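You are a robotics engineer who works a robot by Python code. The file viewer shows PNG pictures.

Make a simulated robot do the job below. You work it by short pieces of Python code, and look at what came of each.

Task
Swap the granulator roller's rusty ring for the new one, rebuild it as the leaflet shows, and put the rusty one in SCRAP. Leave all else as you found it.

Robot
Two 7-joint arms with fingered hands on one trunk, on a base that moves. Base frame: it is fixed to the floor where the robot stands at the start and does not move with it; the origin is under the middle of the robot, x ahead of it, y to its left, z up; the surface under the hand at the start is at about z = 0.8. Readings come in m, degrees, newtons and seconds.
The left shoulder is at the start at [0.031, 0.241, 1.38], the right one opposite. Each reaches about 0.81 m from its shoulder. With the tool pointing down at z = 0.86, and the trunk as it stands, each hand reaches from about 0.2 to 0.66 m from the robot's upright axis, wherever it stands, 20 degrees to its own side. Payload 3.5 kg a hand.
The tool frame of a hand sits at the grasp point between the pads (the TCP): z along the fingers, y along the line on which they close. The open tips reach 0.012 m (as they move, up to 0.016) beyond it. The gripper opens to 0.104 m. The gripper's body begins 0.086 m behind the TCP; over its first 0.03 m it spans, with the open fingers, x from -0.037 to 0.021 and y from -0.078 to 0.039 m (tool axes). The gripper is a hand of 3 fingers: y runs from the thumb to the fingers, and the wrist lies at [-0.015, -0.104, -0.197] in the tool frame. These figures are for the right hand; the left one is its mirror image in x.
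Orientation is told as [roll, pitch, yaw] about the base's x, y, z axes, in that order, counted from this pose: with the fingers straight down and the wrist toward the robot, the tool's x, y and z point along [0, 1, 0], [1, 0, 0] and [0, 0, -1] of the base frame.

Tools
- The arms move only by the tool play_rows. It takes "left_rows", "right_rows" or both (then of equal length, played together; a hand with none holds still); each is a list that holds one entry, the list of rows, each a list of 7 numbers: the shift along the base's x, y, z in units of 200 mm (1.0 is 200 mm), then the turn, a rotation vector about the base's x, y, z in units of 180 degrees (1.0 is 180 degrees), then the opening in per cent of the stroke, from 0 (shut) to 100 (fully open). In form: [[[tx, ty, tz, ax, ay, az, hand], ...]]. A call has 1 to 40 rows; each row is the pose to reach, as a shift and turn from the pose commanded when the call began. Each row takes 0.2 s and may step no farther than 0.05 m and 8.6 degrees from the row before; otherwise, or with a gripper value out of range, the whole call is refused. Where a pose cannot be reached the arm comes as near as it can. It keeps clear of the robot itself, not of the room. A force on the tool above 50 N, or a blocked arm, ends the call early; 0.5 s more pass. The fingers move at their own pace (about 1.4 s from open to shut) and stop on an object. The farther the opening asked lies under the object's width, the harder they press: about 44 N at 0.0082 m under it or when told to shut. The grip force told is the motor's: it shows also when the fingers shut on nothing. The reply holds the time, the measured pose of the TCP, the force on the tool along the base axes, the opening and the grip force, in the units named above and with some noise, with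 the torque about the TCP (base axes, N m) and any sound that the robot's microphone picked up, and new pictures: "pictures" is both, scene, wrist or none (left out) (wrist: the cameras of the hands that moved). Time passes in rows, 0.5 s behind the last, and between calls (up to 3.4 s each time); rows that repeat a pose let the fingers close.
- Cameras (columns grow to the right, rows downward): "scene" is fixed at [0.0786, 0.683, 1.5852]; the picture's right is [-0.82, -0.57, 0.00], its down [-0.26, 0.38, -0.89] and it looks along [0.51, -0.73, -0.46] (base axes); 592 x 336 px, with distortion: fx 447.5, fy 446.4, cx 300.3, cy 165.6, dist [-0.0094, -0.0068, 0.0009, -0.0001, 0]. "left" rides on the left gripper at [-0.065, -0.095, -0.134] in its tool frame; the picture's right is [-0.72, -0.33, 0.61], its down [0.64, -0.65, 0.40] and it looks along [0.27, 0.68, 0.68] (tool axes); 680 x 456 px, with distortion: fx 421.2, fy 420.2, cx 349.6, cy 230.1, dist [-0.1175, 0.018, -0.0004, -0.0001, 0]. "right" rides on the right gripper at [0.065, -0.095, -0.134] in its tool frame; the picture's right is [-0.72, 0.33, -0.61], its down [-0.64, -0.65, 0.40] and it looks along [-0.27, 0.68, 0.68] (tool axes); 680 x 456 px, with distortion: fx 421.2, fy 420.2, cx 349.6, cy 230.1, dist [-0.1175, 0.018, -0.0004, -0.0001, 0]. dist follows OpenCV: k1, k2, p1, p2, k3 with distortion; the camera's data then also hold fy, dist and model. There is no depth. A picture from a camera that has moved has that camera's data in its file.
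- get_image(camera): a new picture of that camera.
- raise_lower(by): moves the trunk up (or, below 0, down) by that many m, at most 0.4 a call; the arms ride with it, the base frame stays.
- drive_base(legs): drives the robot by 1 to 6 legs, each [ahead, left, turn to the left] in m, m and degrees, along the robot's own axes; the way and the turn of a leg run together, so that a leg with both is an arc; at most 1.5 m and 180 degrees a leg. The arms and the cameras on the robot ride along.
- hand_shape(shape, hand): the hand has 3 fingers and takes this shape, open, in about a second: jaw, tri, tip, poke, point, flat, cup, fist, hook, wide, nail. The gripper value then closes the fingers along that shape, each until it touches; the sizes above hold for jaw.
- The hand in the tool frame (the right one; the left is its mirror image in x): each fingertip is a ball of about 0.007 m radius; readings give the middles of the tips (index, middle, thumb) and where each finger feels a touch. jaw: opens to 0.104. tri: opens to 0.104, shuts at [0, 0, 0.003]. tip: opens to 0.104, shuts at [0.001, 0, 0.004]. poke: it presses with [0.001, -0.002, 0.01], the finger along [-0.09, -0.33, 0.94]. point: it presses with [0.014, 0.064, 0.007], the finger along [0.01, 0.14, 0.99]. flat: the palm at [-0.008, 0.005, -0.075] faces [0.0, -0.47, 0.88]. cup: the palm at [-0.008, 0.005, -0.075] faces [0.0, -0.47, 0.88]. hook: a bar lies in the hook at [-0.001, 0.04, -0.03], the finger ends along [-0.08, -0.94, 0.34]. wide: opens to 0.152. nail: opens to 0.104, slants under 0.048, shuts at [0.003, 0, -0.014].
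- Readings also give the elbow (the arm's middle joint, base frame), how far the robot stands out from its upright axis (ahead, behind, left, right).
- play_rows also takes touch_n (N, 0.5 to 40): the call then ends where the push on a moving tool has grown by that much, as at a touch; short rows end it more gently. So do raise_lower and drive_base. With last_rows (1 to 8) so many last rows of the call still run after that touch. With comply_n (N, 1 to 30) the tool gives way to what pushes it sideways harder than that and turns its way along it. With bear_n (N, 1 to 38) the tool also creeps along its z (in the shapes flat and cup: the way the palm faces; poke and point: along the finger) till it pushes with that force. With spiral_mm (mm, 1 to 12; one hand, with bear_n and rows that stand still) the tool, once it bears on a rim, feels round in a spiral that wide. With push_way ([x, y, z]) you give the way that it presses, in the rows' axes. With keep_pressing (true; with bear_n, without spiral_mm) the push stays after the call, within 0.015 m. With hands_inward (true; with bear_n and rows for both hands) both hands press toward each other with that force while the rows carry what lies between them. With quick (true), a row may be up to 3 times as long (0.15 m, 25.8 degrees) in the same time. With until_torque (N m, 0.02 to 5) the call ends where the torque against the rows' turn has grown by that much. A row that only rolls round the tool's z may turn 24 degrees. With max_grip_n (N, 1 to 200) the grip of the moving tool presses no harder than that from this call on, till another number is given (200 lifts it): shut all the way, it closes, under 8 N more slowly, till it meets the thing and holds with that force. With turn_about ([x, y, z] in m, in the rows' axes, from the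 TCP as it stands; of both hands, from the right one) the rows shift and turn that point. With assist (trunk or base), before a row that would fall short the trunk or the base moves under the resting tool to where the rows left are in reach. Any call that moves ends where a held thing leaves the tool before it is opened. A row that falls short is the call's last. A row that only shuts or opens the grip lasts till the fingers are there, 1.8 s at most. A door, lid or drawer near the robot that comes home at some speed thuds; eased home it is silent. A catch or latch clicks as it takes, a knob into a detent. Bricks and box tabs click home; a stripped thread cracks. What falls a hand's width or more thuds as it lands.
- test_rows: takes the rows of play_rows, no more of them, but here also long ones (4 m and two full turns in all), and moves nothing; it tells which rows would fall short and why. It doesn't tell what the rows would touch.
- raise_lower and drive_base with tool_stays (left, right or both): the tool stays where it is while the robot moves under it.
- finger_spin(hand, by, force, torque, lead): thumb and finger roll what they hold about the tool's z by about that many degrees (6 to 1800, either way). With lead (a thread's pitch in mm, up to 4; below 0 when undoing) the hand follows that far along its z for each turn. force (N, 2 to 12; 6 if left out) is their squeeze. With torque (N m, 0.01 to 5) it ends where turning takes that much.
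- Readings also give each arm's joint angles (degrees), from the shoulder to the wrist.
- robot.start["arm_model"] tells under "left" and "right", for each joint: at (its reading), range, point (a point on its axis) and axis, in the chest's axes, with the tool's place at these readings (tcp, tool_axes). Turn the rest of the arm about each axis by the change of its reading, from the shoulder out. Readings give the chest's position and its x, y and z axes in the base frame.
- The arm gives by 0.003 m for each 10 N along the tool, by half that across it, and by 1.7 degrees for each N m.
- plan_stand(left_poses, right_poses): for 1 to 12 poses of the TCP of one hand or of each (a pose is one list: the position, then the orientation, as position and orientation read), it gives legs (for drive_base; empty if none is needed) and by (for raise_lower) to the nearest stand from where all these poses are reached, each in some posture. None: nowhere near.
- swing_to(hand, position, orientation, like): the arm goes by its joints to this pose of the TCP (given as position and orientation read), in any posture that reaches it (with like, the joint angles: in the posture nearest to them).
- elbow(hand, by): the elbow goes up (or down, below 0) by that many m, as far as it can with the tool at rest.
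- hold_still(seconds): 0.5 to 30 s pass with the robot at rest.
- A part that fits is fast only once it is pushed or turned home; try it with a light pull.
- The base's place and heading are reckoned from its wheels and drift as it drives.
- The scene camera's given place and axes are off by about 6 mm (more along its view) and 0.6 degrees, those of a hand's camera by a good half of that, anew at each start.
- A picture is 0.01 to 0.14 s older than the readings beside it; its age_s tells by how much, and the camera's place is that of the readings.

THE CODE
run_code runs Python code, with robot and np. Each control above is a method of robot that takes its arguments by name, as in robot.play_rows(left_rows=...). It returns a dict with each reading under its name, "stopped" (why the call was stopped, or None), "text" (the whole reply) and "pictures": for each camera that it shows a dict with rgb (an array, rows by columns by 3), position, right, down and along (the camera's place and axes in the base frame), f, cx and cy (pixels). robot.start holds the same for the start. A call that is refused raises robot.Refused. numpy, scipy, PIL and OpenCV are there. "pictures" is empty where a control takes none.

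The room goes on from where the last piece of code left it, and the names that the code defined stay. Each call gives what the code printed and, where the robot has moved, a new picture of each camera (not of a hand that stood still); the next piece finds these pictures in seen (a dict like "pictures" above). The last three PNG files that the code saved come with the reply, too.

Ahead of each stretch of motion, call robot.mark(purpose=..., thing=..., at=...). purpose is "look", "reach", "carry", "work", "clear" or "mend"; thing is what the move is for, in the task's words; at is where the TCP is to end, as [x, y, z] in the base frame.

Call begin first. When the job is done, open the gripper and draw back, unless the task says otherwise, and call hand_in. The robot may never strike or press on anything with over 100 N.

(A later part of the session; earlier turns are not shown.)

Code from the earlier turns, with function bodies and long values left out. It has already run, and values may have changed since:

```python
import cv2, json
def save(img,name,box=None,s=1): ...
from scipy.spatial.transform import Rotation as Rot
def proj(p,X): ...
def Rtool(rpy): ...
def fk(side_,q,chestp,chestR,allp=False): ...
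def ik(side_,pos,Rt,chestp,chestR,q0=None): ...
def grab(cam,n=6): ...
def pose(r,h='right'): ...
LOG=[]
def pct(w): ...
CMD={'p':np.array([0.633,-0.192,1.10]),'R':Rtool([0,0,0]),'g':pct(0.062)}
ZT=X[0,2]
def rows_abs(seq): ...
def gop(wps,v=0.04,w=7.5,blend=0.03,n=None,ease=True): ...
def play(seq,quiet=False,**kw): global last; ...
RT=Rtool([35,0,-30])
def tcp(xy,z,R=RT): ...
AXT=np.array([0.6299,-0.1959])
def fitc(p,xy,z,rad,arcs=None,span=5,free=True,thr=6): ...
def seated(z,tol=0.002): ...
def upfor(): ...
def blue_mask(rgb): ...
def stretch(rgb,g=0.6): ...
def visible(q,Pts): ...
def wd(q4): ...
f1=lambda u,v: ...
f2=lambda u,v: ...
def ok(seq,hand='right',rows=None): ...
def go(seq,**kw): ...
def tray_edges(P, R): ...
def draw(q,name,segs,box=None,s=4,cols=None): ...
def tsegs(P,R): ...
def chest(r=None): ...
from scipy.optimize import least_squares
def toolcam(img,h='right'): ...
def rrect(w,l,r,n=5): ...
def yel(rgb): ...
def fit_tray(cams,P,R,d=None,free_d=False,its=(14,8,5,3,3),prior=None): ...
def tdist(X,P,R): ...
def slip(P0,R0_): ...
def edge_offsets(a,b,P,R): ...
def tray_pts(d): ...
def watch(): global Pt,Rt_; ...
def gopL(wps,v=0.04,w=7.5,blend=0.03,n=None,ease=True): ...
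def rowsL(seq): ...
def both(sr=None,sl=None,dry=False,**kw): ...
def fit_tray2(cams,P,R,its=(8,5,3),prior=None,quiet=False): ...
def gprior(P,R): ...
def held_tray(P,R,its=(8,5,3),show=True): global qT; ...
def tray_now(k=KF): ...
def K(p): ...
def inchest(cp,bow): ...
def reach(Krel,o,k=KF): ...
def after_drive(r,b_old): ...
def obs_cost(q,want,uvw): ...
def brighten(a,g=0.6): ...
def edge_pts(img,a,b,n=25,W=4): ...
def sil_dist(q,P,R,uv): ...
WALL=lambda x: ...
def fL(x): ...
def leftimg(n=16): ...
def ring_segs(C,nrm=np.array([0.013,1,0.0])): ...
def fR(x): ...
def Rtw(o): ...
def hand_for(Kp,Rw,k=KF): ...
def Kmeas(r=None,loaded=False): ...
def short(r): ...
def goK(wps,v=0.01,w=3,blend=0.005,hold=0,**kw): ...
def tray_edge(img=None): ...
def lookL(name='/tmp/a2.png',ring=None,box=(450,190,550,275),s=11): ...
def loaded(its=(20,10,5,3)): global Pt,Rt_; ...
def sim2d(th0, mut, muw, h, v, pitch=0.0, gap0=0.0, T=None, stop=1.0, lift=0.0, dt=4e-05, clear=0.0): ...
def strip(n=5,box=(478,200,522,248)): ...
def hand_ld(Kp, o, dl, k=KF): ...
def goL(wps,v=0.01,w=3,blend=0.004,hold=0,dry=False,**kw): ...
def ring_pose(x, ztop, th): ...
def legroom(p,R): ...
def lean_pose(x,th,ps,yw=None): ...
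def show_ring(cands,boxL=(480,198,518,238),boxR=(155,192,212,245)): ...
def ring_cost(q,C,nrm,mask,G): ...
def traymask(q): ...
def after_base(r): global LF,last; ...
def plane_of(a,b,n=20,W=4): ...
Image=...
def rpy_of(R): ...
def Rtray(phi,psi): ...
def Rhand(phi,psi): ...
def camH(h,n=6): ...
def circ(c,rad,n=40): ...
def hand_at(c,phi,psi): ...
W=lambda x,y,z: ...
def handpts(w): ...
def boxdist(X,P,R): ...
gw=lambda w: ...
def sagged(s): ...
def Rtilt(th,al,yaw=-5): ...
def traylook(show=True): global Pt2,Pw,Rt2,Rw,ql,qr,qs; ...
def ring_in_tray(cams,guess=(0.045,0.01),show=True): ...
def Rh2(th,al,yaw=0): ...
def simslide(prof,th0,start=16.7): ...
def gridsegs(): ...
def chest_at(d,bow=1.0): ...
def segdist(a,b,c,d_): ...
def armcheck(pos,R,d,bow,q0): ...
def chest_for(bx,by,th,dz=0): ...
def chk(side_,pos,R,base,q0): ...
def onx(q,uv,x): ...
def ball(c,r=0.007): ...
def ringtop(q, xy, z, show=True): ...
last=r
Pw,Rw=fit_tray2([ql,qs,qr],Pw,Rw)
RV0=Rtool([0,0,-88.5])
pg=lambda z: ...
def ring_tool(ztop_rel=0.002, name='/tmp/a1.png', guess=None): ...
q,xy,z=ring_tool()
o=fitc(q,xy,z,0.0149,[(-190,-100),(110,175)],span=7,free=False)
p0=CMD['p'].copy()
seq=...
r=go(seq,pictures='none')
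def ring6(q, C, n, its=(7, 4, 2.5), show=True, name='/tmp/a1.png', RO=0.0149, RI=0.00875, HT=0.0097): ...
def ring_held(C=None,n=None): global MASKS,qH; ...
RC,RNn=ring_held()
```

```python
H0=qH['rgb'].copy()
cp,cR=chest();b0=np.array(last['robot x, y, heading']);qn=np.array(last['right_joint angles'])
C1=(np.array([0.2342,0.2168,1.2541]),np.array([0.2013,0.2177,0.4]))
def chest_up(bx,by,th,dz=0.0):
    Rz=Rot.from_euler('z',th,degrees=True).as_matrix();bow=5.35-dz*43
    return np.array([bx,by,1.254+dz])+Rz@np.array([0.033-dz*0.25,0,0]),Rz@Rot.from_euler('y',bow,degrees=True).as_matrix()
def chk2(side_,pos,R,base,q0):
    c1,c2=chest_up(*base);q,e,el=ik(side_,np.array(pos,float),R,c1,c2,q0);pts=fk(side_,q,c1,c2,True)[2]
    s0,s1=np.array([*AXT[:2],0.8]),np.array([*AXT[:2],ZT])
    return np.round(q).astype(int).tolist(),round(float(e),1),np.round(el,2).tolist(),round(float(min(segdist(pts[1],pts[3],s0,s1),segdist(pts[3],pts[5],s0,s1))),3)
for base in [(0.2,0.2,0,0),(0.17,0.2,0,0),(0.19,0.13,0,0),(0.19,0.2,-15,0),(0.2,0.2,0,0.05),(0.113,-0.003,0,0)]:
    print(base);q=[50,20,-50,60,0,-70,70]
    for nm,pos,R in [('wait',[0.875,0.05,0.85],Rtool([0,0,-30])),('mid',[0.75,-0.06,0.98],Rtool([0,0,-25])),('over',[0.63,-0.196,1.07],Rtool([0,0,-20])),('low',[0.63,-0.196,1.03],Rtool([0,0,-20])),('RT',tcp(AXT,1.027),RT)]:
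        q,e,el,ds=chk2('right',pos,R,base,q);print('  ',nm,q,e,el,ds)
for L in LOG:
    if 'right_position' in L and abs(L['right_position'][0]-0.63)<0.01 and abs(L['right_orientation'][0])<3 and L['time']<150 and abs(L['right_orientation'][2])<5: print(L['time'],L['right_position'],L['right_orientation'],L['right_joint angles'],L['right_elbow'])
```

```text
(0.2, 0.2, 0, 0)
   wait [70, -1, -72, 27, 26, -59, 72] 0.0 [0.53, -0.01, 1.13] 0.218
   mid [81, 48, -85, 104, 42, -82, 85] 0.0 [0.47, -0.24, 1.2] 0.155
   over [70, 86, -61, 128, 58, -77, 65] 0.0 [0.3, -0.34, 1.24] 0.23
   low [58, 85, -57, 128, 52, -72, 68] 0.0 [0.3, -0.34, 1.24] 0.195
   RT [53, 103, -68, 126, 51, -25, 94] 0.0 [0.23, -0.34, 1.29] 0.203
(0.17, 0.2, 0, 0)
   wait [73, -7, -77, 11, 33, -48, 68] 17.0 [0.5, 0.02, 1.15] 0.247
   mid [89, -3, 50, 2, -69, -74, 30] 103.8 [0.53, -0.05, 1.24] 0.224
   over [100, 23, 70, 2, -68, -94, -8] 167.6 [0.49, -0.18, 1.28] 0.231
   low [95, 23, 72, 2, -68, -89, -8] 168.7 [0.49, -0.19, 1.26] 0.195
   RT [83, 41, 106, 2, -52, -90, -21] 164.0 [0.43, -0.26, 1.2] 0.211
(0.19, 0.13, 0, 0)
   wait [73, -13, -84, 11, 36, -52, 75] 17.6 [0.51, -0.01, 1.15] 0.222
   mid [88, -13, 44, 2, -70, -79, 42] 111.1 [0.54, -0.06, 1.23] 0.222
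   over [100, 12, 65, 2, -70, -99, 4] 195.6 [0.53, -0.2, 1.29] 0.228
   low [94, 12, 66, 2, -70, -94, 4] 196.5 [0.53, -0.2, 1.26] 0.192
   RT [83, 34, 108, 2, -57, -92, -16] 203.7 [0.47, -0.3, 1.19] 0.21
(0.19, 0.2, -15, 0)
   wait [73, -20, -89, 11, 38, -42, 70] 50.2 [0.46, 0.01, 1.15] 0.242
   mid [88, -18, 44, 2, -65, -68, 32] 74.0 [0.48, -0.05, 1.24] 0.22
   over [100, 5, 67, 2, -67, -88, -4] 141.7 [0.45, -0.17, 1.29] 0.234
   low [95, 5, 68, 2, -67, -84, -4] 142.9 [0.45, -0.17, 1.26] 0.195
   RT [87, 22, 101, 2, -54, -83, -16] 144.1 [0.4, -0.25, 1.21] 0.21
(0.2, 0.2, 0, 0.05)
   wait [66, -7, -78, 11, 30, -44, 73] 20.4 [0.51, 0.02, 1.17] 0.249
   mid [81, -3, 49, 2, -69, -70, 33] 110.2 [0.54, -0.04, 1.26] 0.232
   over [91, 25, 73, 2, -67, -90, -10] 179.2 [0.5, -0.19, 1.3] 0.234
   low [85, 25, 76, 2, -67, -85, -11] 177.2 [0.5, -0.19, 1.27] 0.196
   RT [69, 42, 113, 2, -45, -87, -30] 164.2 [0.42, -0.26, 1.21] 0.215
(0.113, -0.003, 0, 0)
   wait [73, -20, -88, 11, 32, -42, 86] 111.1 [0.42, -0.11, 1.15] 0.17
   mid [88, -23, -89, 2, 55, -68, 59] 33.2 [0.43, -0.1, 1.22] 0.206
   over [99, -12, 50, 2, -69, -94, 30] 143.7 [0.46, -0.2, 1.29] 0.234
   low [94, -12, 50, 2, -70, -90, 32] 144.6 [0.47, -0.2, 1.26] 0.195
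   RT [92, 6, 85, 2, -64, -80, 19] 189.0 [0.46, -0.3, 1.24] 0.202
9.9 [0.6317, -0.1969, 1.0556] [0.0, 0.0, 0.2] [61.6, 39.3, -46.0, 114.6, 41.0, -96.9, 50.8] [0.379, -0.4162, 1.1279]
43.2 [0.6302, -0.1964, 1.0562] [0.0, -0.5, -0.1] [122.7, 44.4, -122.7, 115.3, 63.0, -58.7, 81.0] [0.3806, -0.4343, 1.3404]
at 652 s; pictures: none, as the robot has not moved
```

```python
NP=np.array([0.0005,-0.0013,-0.0145])
RW_=Rtool([0,0,-40]);pw_=np.array([0.889,0.048,0.856])-RW_@NP
seq=gop([(CMD['p']+[-0.02,0.018,0.014],Rtool([0,0,-70]),0),(pw_,RW_,0)],v=0.012,w=6,blend=0.02)
q=qn
for p,R,g in seq[::3]+[seq[-1]]:
    q,e,el,ds=chk('right',p,R,(b0[0],b0[1],b0[2]),q);print(np.round(q),e,el,ds)
print(chk('right',pw_,RW_,(0.2,0.21,0),[50,20,-50,60,0,-70,70]))
robot.mark(purpose='carry',thing='blue ring',at=[0.63,-0.196,1.04])
r=go(seq,pictures='none')
RC2,RN2=ring_held(RC,RNn)
d_im=np.abs(qH['rgb'].astype(int)-H0.astype(int))
M_=Image.new('RGB',(1500,750));M_.paste(Image.fromarray(H0).crop((305,250,405,350)).resize((750,750),Image.LANCZOS),(0,0));M_.paste(Image.fromarray(qH['rgb']).crop((305,250,405,350)).resize((750,750),Image.LANCZOS),(750,0));M_.save('/tmp/a2.png')
```

```text
[  26.   37.   24.   71.  -14. -109.   93.] 0.0 [0.65 0.04 0.98] 0.233
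[  21.   28.   33.   86.  -22. -106.   74.] 0.0 [0.61 0.05 0.95] 0.247
[ 20.  18.  40.  98. -27. -99.  53.] 0.0 [0.58 0.08 0.93] 0.278
[ 21.   9.  48. 106. -27. -91.  32.] 0.0 [0.55 0.11 0.92] 0.305
[ 28.   4.  54. 106. -32. -87.  23.] 0.0 [0.55 0.15 0.92] 0.325
(array([ 76.9243,   2.3219, -74.5344,  33.1974,  29.7125, -70.4525,  79.8344]), np.float64(0.0), array([ 0.55, -0.01,  1.1 ]), np.float64(0.203))
time: 654.2 | right_position: [0.8906, 0.0489, 0.8389] | right_orientation: [-0.3, 0.2, -40.0] | right_wrist_force: [0.3, 0.0, -0.7] | right_wrist_torque: [0.02, 0.0, 0.0] | right_gripper_width: 0.0256 | right_finger_force: 3.2 | right_fingertips: [[0.0024, 0.0187, -0.014], [-0.0085, -0.004, -0.0542], [0.0024, -0.0214, -0.0151]] | right_touch: [[0.0015, 0.0142, -0.0135], -, [0.0012, -0.0159, -0.0153]] | right_joint angles: [-6.2, 45.0, 22.8, 106.2, 11.3, -97.8, 77.2] | right_elbow: [0.5879, -0.0751, 0.9895] | right joints allow a turn about the tool's z of: [30.0, -230.0]
   err [ 0.9  2.1 -2.6]
ring top centre [ -1.6   1.6 -11.7] axis [ 0.053 -0.08  -0.995] inliers 63 / 100
at 654 s; pictures: scene, right, a1.png, a2.png
```

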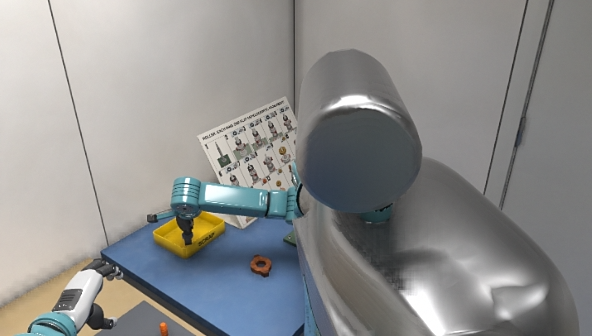

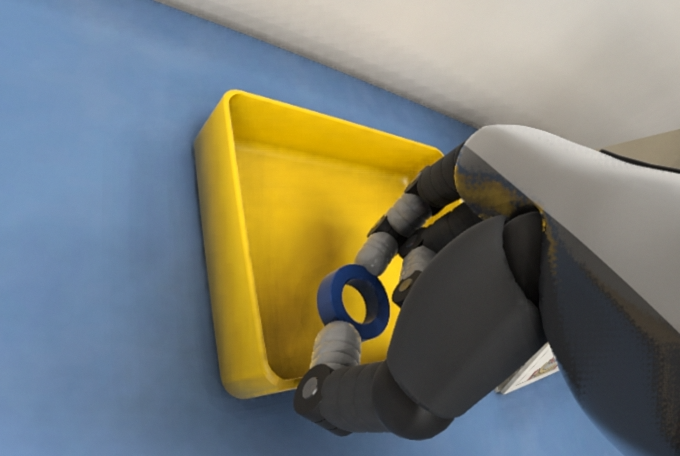

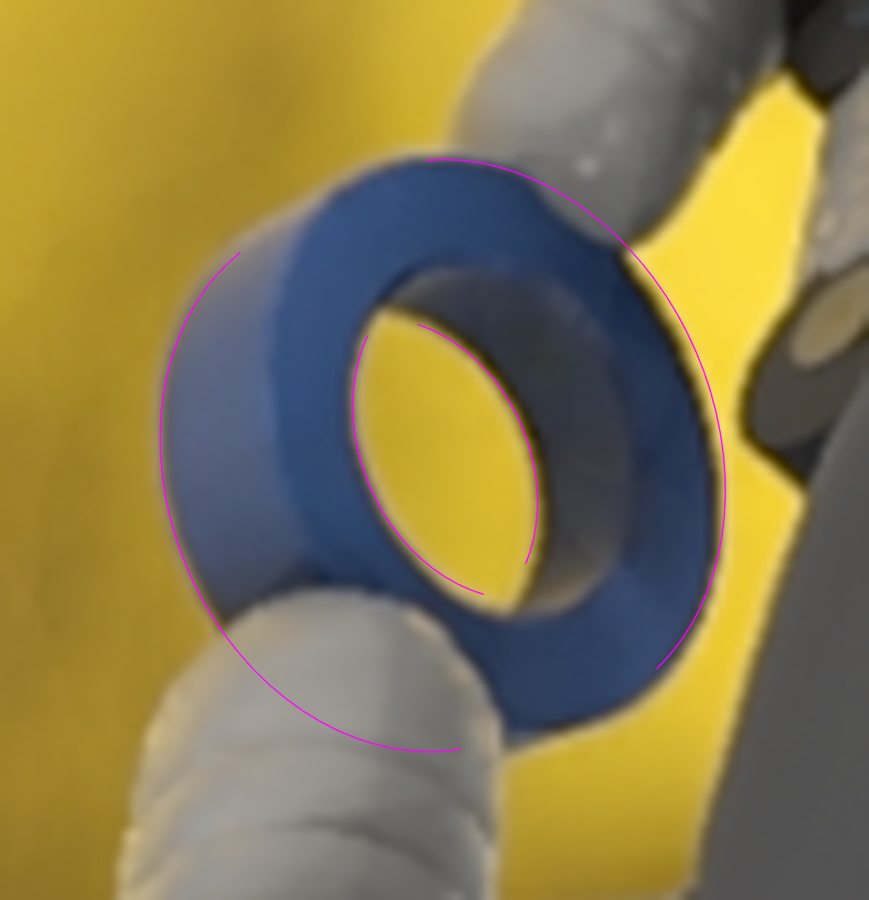

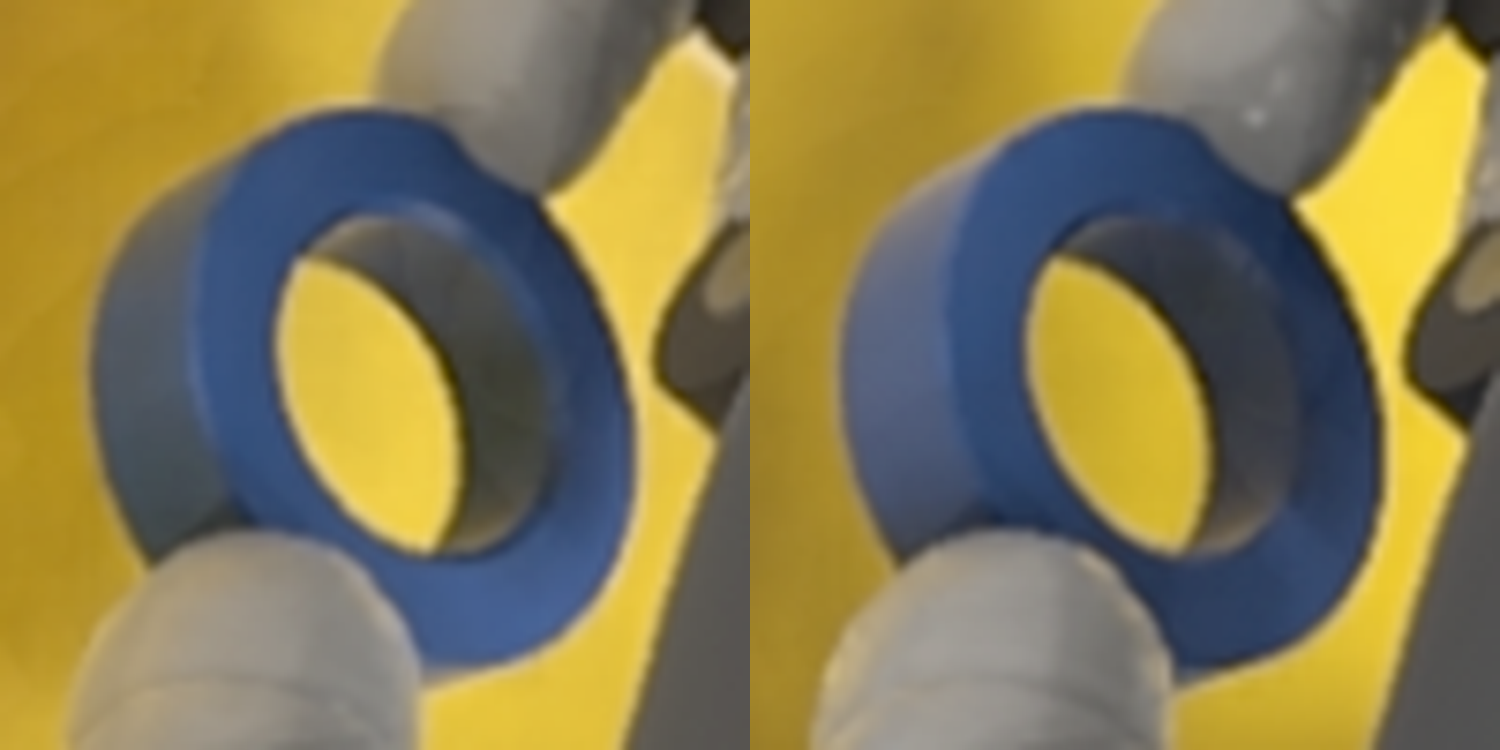

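```python
r=robot.drive_base(legs=[[-0.013,0.016,-48.2]],tool_stays='both');last=r
after_drive(r,np.zeros(3))
for k in ('stopped','robot x, y, heading','right_position','right_orientation','right_gripper_width','right_finger_force','right_touch','right_joint angles','right_elbow','left_position','left_orientation','left_joint angles','chest position','sound'): print(k,r.get(k))
print(r['text'].split('\n')[-1])
RC2,RN2=ring_held(RC,RNn)
M_=Image.new('RGB',(1500,750));M_.paste(Image.fromarray(H0).crop((305,250,405,350)).resize((750,750),Image.LANCZOS),(0,0));M_.paste(Image.fromarray(qH['rgb']).crop((305,250,405,350)).resize((750,750),Image.LANCZOS),(750,0));M_.save('/tmp/a1.png')
```

```text
stopped None
robot x, y, heading [0.1953, 0.2112, 0.6]
right_position [0.8926, 0.0526, 0.84]
right_orientation [0.0, -0.3, -39.6]
right_gripper_width 0.0243
right_finger_force 2.9
right_touch [[0.0005, 0.0139, -0.0127], None, [-0.001, -0.015, -0.0128]]
right_joint angles [68.0, -4.9, -34.4, 32.2, -7.0, -72.6, 67.8]
right_elbow [0.5357, 0.0122, 1.0684]
left_position [0.684, 0.3874, 1.0045]
left_orientation [-10.0, -40.6, -48.5]
left_joint angles [20.4, 23.3, 7.2, 114.0, 83.1, -70.2, -34.7]
chest position [0.2456, 0.209, 1.1991]
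sound None
chest axes: [[0.991, 0.0105, -0.1333], [-0.0106, 0.9999, 0.0], [0.1333, 0.0014, 0.9911]]
ring top centre [ -2.3   2.6 -10.9] axis [ 0.055 -0.051 -0.997] inliers 66 / 101
at 661 s; pictures: scene, right, left, a1.png
```

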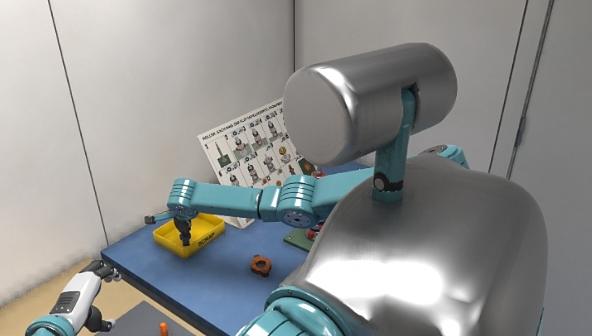

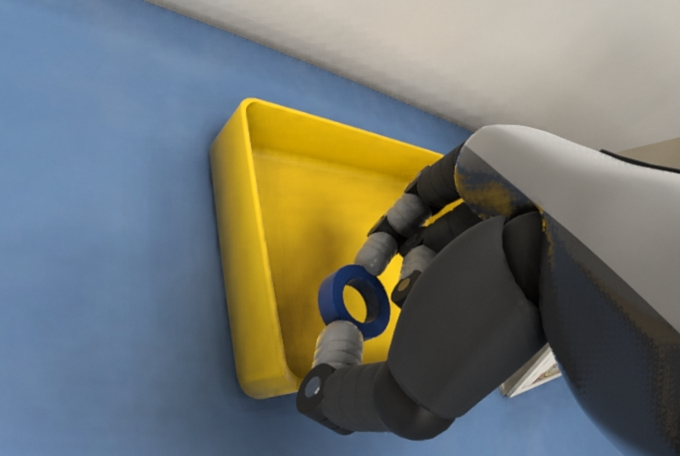

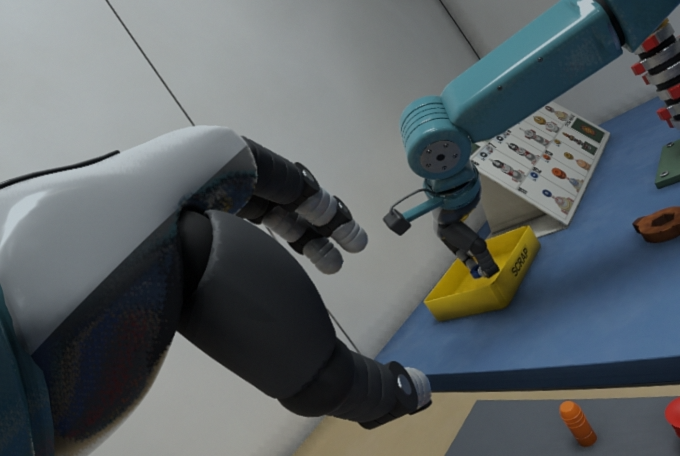

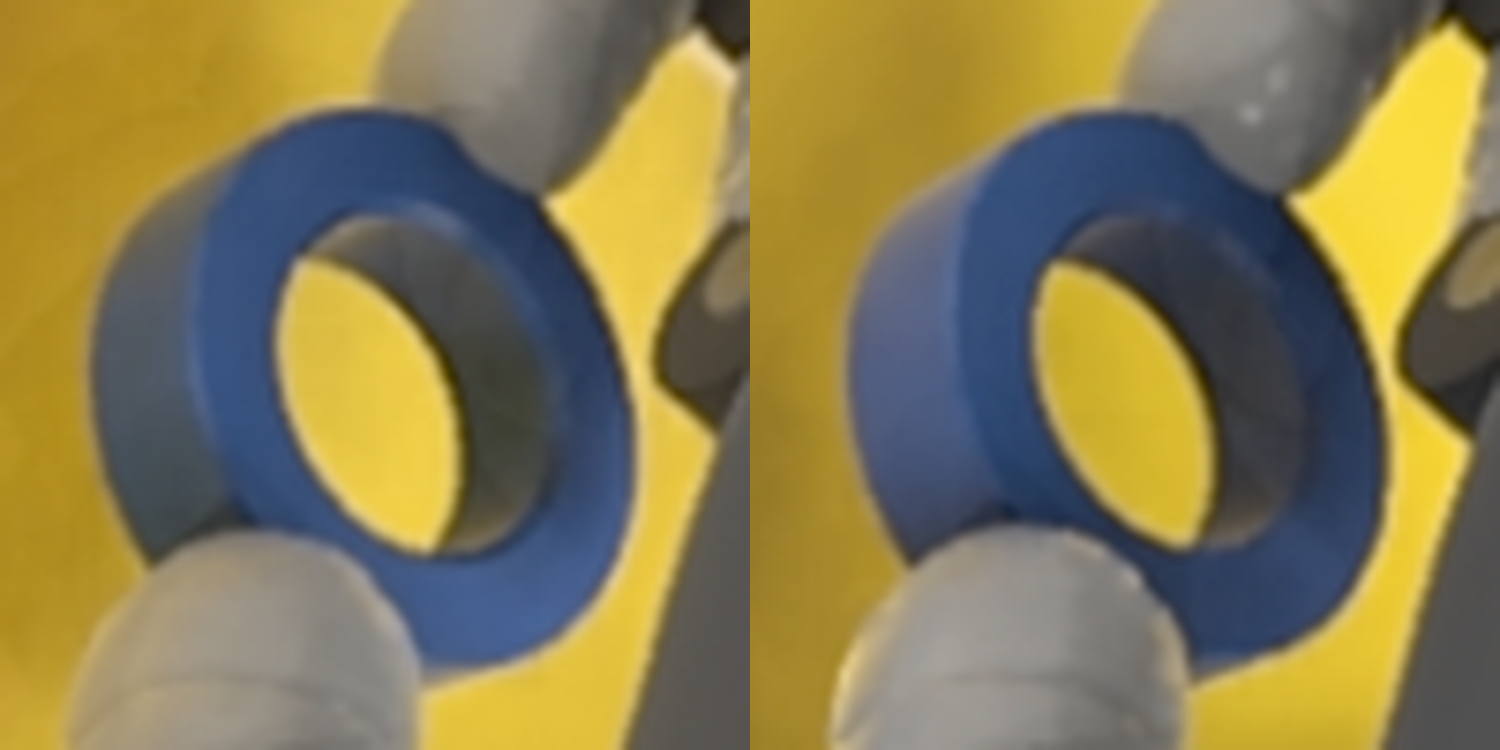

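```python
print(last['right_fingertips'])
RS_=Rtool([0,0,-25]);pS=lambda x,y,z,R=RS_: np.array([x,y,z])-R@NP
seq=gop([(pS(0.835,0.055,0.855,Rtool([0,0,-33])),Rtool([0,0,-33]),0),(pS(0.778,0.055,0.838),RS_,0),(pS(0.768,0.055,0.817),RS_,0)],v=0.026,w=6,blend=0.02)
print(len(seq))
robot.mark(purpose='mend',thing='blue ring: set down to grip it anew',at=[float(v) for v in np.round(pS(0.768,0.055,0.809),3)])
r=go(seq,pictures='none')
if not r['stopped']:
    p0=CMD['p'].copy()
    r=go([(p0+[0,0,-0.0025*(i+1)],RS_,0.) for i in range(6)],touch_n=2,pictures='none')
RC2,RN2=ring_held(RC,RNn)
```

```text
[[0.0028, 0.0187, -0.0129], [-0.0088, -0.004, -0.0533], [0.0006, -0.0213, -0.0142]]
8
time: 663.2 | right_position: [0.7671, 0.0558, 0.8049] | right_orientation: [0.1, 0.1, -25.2] | right_wrist_force: [0.2, 0.4, -0.6] | right_wrist_torque: [0.0, 0.03, 0.01] | right_gripper_width: 0.024 | right_finger_force: 3.0 | right_fingertips: [[0.0028, 0.0187, -0.0129], [-0.0088, -0.004, -0.0533], [0.0026, -0.0208, -0.0147]] | right_touch: [[0.0016, 0.0133, -0.0129], -, [-0.0001, -0.0154, -0.0122]] | right_joint angles: [39.9, 13.2, -40.0, 87.4, -2.5, -87.3, 61.7] | right_elbow: [0.4464, -0.078, 0.9562] | right joints allow a turn about the tool's z of: [80.0, -130.0]
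   err [-1.9  1.8  2.4]
time: 664.9 | right_position: [0.7682, 0.0543, 0.7947] | right_orientation: [0.1, 0.1, -25.2] | right_wrist_force: [0.1, 1.0, 0.7] | right_wrist_torque: [-0.02, -0.06, -0.01] | right_gripper_width: 0.024 | right_finger_force: 3.2 | right_fingertips: [[0.0028, 0.0187, -0.0129], [-0.0088, -0.004, -0.0533], [0.0022, -0.0221, -0.0149]] | right_touch: [[0.002, 0.014, -0.0124], -, [0.0001, -0.0158, -0.0125]] | right_joint angles: [39.4, 13.1, -40.0, 86.0, -2.9, -85.6, 62.0] | right_elbow: [0.4448, -0.0796, 0.9514] | right joints allow a turn about the tool's z of: [70.0, -130.0] | stopped in row 6 (right hand): the force on the tool changed by as much as was asked; the commanded pose now lies on the row's line, as far along as the tool got
STOPPED at [0.769  0.054  0.7947] off line 0.0008
ring top centre [ -1.7   1.6 -12.3] axis [ 0.026 -0.037 -0.999] inliers 67 / 86
at 665 s; pictures: scene, right, a1.png
```

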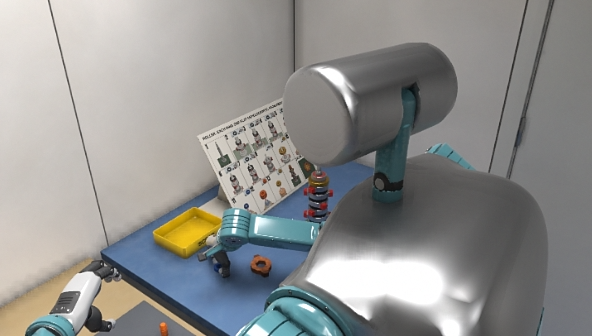

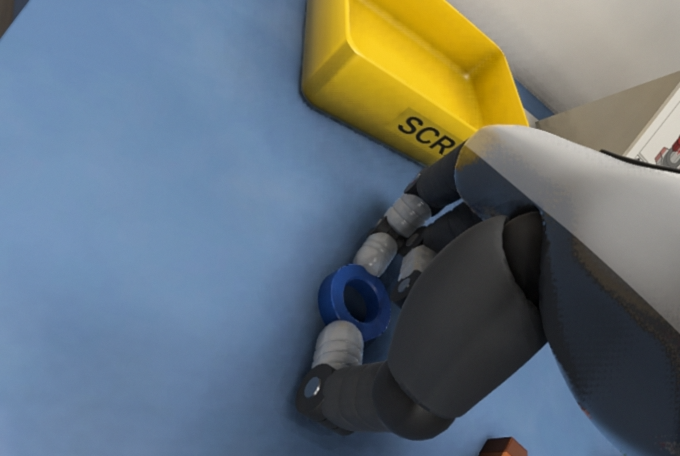

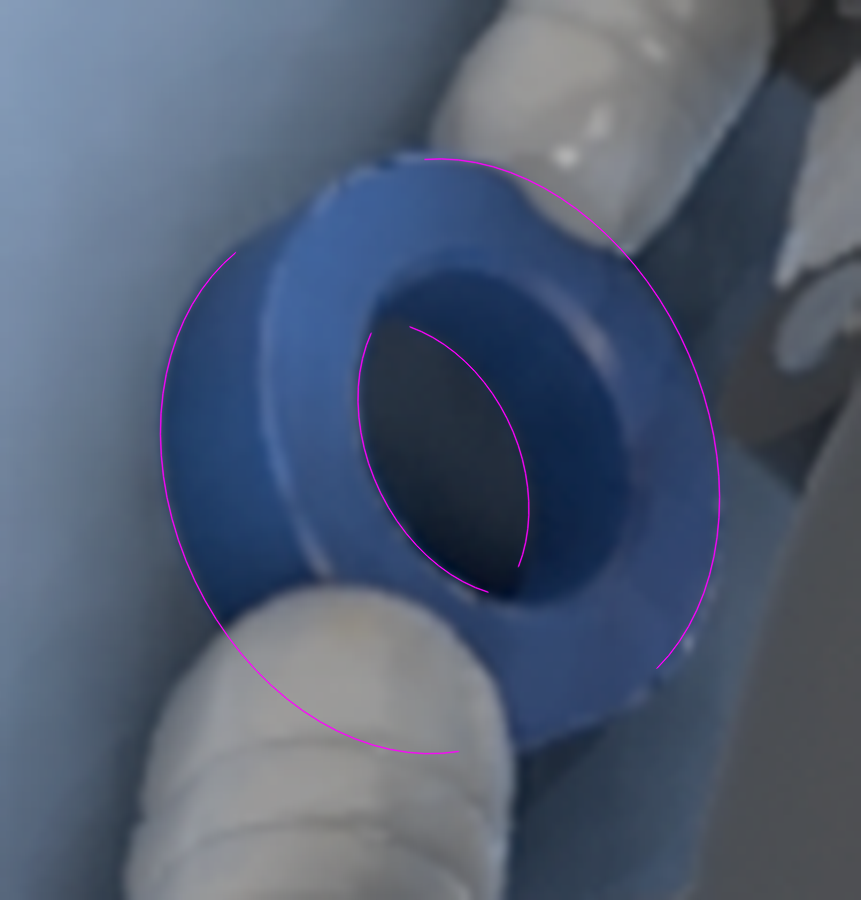

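```python
p0=CMD['p'].copy()
r=play([(p0,RS_,pct(0.036))],pictures='none')
q,xy,z=ring_tool(0.0018);print(z)
o=fitc(q,np.array([0.0,0.001]),z,0.0149,[(-190,-75),(-30,55),(125,175)],span=6,free=False);cx_,cy_=o[0]*[1,-1];print('ring in tool x, y',np.round(o[0]*[1000,-1000],1),o[2:])
o2=fitc(q,o[0],z,0.0091,span=4,free=True);print('hole',np.round(o2[0]*[1000,-1000],1),o2[1:])
draw(q,'/tmp/a1.png',[circ([*o[0],z],0.0149),circ([*o2[0],z],o2[1]),circ([*o[0],z-0.0097],0.0149)])
```

```text
time: 666.1 | right_position: [0.7682, 0.0543, 0.7948] | right_orientation: [0.1, 0.1, -25.2] | right_wrist_force: [-1.3, 0.9, 0.1] | right_mean force: [0.02, 0.12, 0.62] | right_wrist_torque: [0.02, -0.02, 0.0] | right_gripper_width: 0.0367 | right_finger_force: 0.0 | right_fingertips: [[0.0008, 0.0257, -0.0144], [-0.0088, -0.004, -0.0533], [0.0002, -0.0276, -0.0134]] | right_touch: [[0.005, 0.023, -0.0053], -, -] | right_joint angles: [39.4, 13.1, -40.0, 86.0, -2.9, -85.6, 62.0] | right_elbow: [0.4432, -0.0781, 0.9533] | right joints allow a turn about the tool's z of: [70.0, -130.0]
   err [-0.8  0.3  0.1]
0.0157
ring in tool x, y [ 0.1 -1.6] (70, 83)
hole [ 0.3 -2. ] (np.float64(0.008692790205255685), 115, 120)
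at 666 s; pictures: scene, right, a1.png
```

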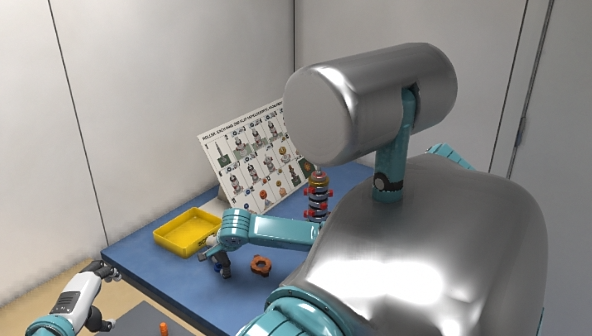

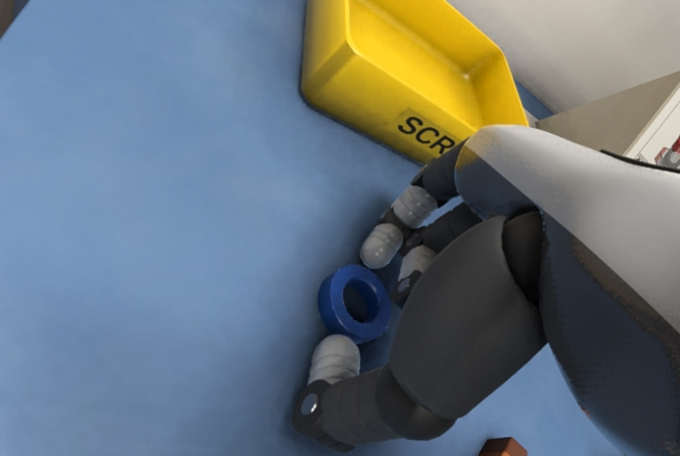

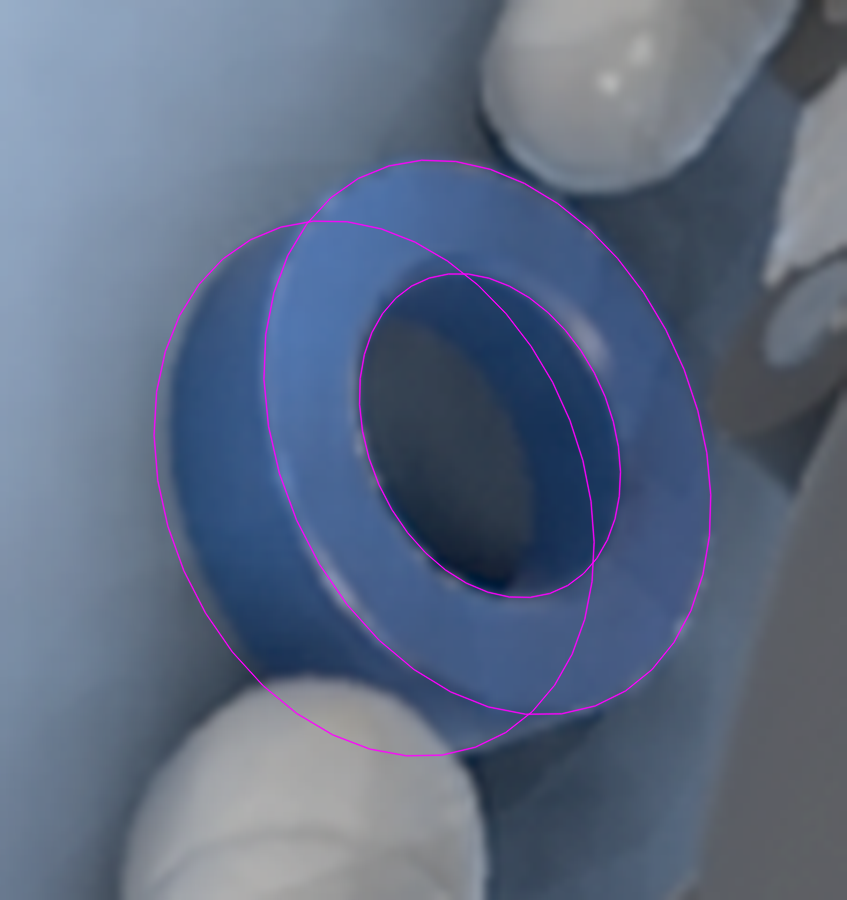

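```python
p1=CMD['p']+RS_@np.array([-0.0024,0.0,0.0])
robot.mark(purpose='reach',thing='blue ring',at=[float(v) for v in np.round(p1,3)])
r=play([(p1,RS_,pct(0.036))]+[(p1,RS_,0.0)]*4,max_grip_n=3.5,bear_n=2.5,pictures='none')
q,xy,z=ring_tool(0.001)
o=fitc(q,np.array([0.002,0.001]),z,0.0149,[(-190,-110),(-30,45),(135,175)],span=6,free=False);print('ring in tool x, y',np.round(o[0]*[1000,-1000],1),o[2:])
o2=fitc(q,o[0],z,0.0091,span=4,free=True);print('hole',np.round(o2[0]*[1000,-1000],1),o2[1:])
draw(q,'/tmp/a1.png',[circ([*o[0],z],0.0149),circ([*o2[0],z],o2[1]),circ([*o[0],z-0.009],0.0149)])
```

```text
time: 668.3 | right_position: [0.7663, 0.0523, 0.792] | right_orientation: [0.1, 0.1, -25.2] | right_wrist_force: [-0.1, 0.6, 3.5] | right_mean force: [-0.19, -0.11, 2.29] | right_wrist_torque: [0.0, -0.03, 0.0] | right_gripper_width: 0.0251 | right_finger_force: 3.4 | right_fingertips: [[0.0024, 0.019, -0.0142], [-0.0084, -0.0041, -0.054], [0.002, -0.0214, -0.0148]] | right_touch: [[0.0041, 0.0148, -0.0124], -, [0.0002, -0.0146, -0.0151]] | right_joint angles: [39.0, 13.5, -39.9, 86.4, -2.9, -85.4, 62.0] | right_elbow: [0.4445, -0.0803, 0.9544] | right joints allow a turn about the tool's z of: [70.0, -130.0]
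   err [-1.7  0.5 -2.7]
ring in tool x, y [ 2.4 -0.1] (42, 65)
hole [ 2.3 -0.6] (np.float64(0.008837124909824712), 117, 120)
at 668 s; pictures: scene, right, a1.png
```

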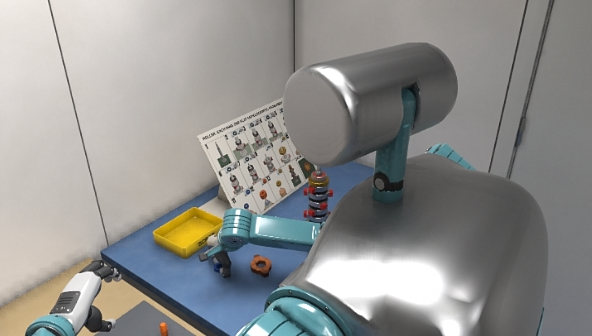

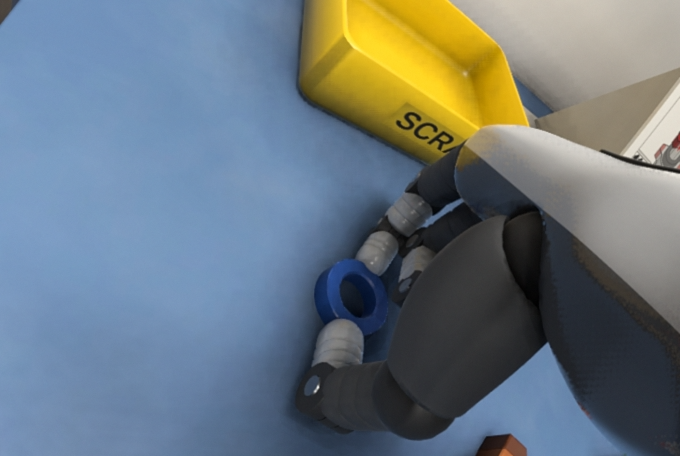

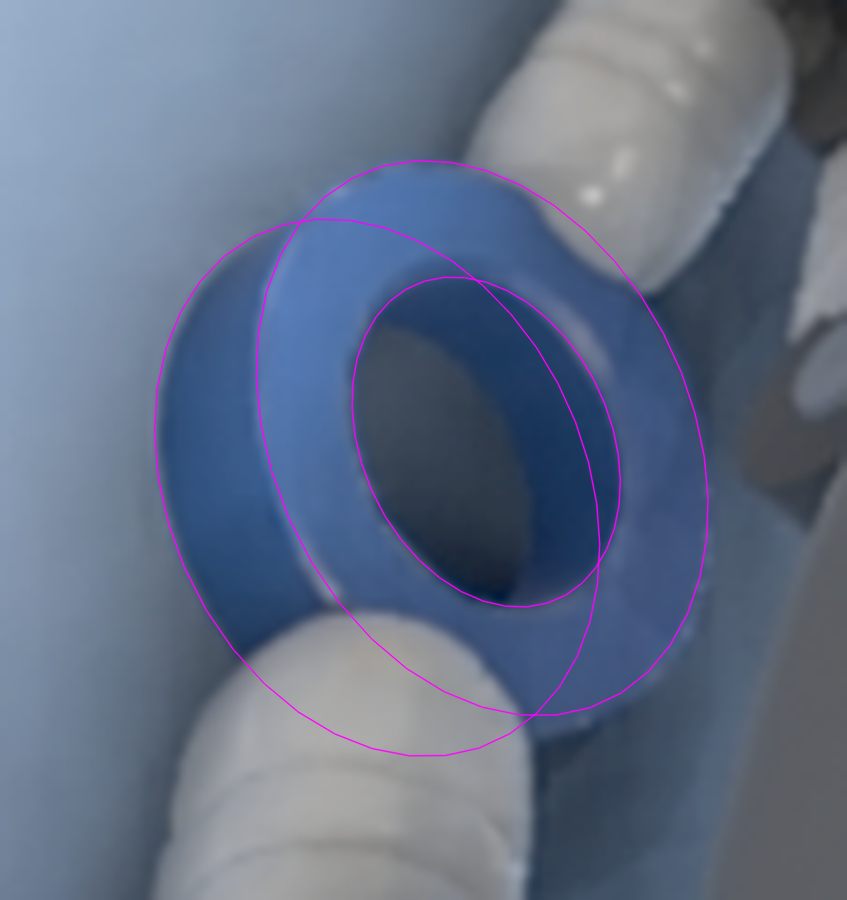

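```python
robot.mark(purpose='carry',thing='blue ring',at=[0.63,-0.196,1.035])
r=robot.raise_lower(by=0.056);last=r;after_drive(r,np.zeros(3));CMD['g']=0.0
for k in ('stopped','right_position','right_orientation','right_gripper_width','right_finger_force','right_fingertips','right_touch','right_joint angles','right_elbow','chest position'): print(k,r.get(k))
q,xy,z=ring_tool(0.0014)
o2=fitc(q,np.array([0.0024,0.0008]),z,0.0089,span=4,free=True);print('hole',np.round(o2[0]*[1000,-1000],1),z,o2[1:])
draw(q,'/tmp/a1.png',[circ([*o2[0],z],0.0149),circ([*o2[0],z],o2[1]),circ([*o2[0],z-0.009],0.0149)]);H1=q['rgb'].copy()
RCt=np.array([o2[0][0],-o2[0][1],-z])
# drift of the wheel frame from the rusty ring and tray as the hand cameras see them
qr=camH('right',6);ql=camH('left',6)
Pq,Rq=fit_tray2([qr,ql],Pw,Rw,its=(14,8,5,3));print('tray by hand cameras',np.round(Pq,4))
draw(ql,'/tmp/a2.png',[circ([*AXT[:2],zz],rr) for zz,rr in ((1.0,0.029),(0.81,0.036))]+[circ([0.680,-0.005,0.8145],0.016)],box=(560,0,680,300),s=3.2)
for yaw in (-25,0):
    Rv=Rtool([0,0,yaw]);pt=np.array([*AXT[:2],ZT+0.013+0.0096])-Rv@RCt
    sq=gop([(np.array([0.735,-0.02,1.0]),Rtool([0,0,(yaw-25)/2]),0),(pt+[0.035,0.06,0.008],Rv,0),(pt,Rv,0)],v=0.036,w=6,blend=0.04)
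    print(yaw,len(sq),robot.test_rows(right_rows=[rows_abs(sq)])['text'][:400])
```

```text
stopped None
right_position [0.7674, 0.0523, 0.8472]
right_orientation [-0.1, 0.1, -25.0]
right_gripper_width 0.025
right_finger_force 3.5
right_fingertips [[0.0023, 0.0201, -0.014], [-0.0084, -0.0041, -0.054], [0.002, -0.0214, -0.0148]]
right_touch [[0.0039, 0.0153, -0.0139], None, [0.0008, -0.0151, -0.0148]]
right_joint angles [31.3, -0.4, -20.8, 81.8, -17.7, -80.3, 45.6]
right_elbow [0.4077, -0.0178, 0.9941]
chest position [0.2312, 0.2096, 1.254]
hole [ 2.7 -1.3] 0.015799999999999998 (np.float64(0.008847107882195823), 96, 120)
tray fit n 161 median res 0.33
tray by hand cameras [0.9286 0.0074 0.8034]
-25 13 every row is in reach
right fingertips at the last pose, as now bent (base frame): [[0.648, -0.206, 1.084], [0.622, -0.206, 1.124], [0.611, -0.189, 1.085]]
0 13 every row is in reach
right fingertips at the last pose, as now bent (base frame): [[0.651, -0.197, 1.084], [0.627, -0.208, 1.124], [0.61, -0.197, 1.085]]
at 670 s; pictures: scene, right, left, a1.png, a2.png
```

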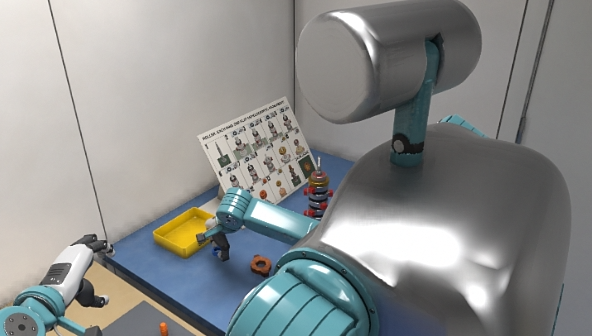

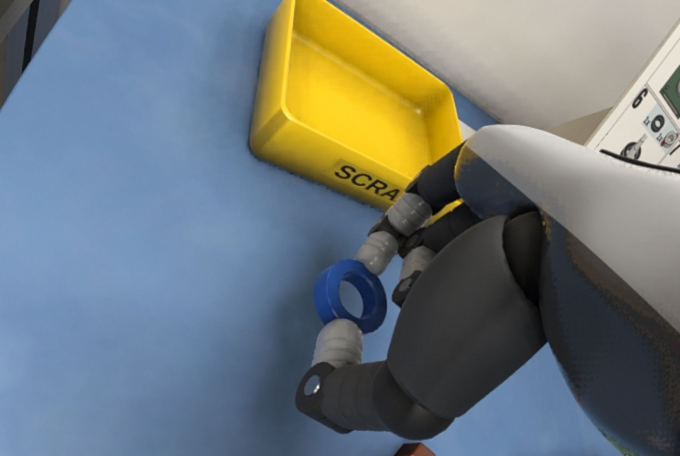

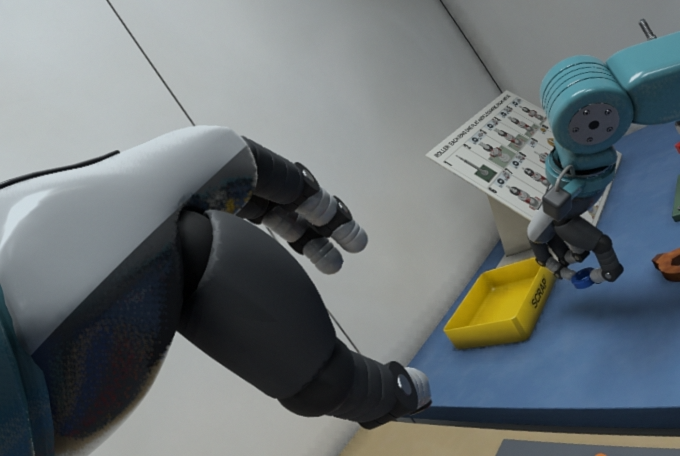

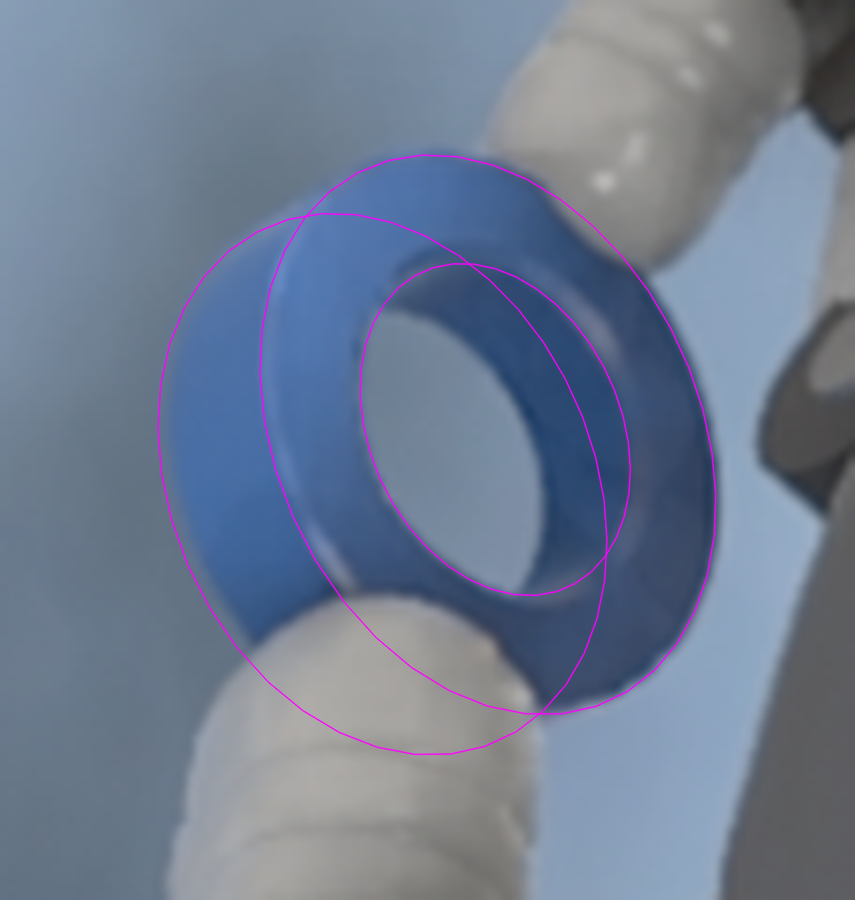

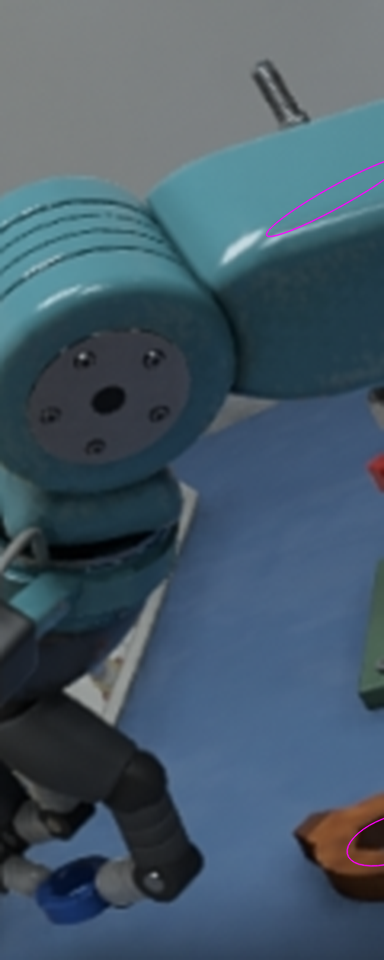

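```python
RV1=Rtool([0,0,-5]);pt=np.array([AXT[0],AXT[1]+0.001,ZT+0.014+0.0096])-RV1@RCt
seq=gop([(np.array([0.745,-0.06,0.975]),Rtool([0,0,-14]),0),(pt+[0.055,0.04,0.004],Rtool([0,0,-7]),0),(pt,RV1,0)],v=0.034,w=6,blend=0.045)
print(len(seq),[(round(float(np.linalg.norm(p[:2]-AXT[:2])),3),round(float(p[2]),3)) for p,R,g in seq[-7:]])
r=go(seq,pictures='none')
qr=camH('right',8)
p,R=pose(r)
draw(qr,'/tmp/a1.png',[circ([*AXT[:2],ZT],0.005),circ([*AXT[:2],1.021],0.0085),circ([*AXT[:2],1.010],0.02),circ(p+R@RCt,0.0089)],box=(250,240,420,440),s=4.5)
```

```text
14 [(0.138, 1.011), (0.114, 1.032), (0.091, 1.053), (0.063, 1.068), (0.032, 1.072), (0.008, 1.071), (0.002, 1.071)]
time: 672.9 | right_position: [0.6291, -0.1959, 1.0721] | right_orientation: [-0.2, -0.2, -5.0] | right_wrist_force: [-0.4, -0.1, 0.2] | right_wrist_torque: [0.0, -0.01, -0.02] | right_gripper_width: 0.025 | right_finger_force: 3.4 | right_fingertips: [[0.0024, 0.0182, -0.0136], [-0.0084, -0.0041, -0.054], [0.002, -0.0214, -0.0148]] | right_touch: [[0.0035, 0.0152, -0.0135], -, [0.001, -0.0148, -0.0153]] | right_joint angles: [18.6, 52.4, 14.7, 124.8, 51.0, -99.9, 23.0] | right_elbow: [0.3247, -0.2752, 1.085] | right joints allow a turn about the tool's z of: [50.0, -200.0]
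   err [-1.8  1.8  1.6]
at 673 s; pictures: scene, right, a1.png
```

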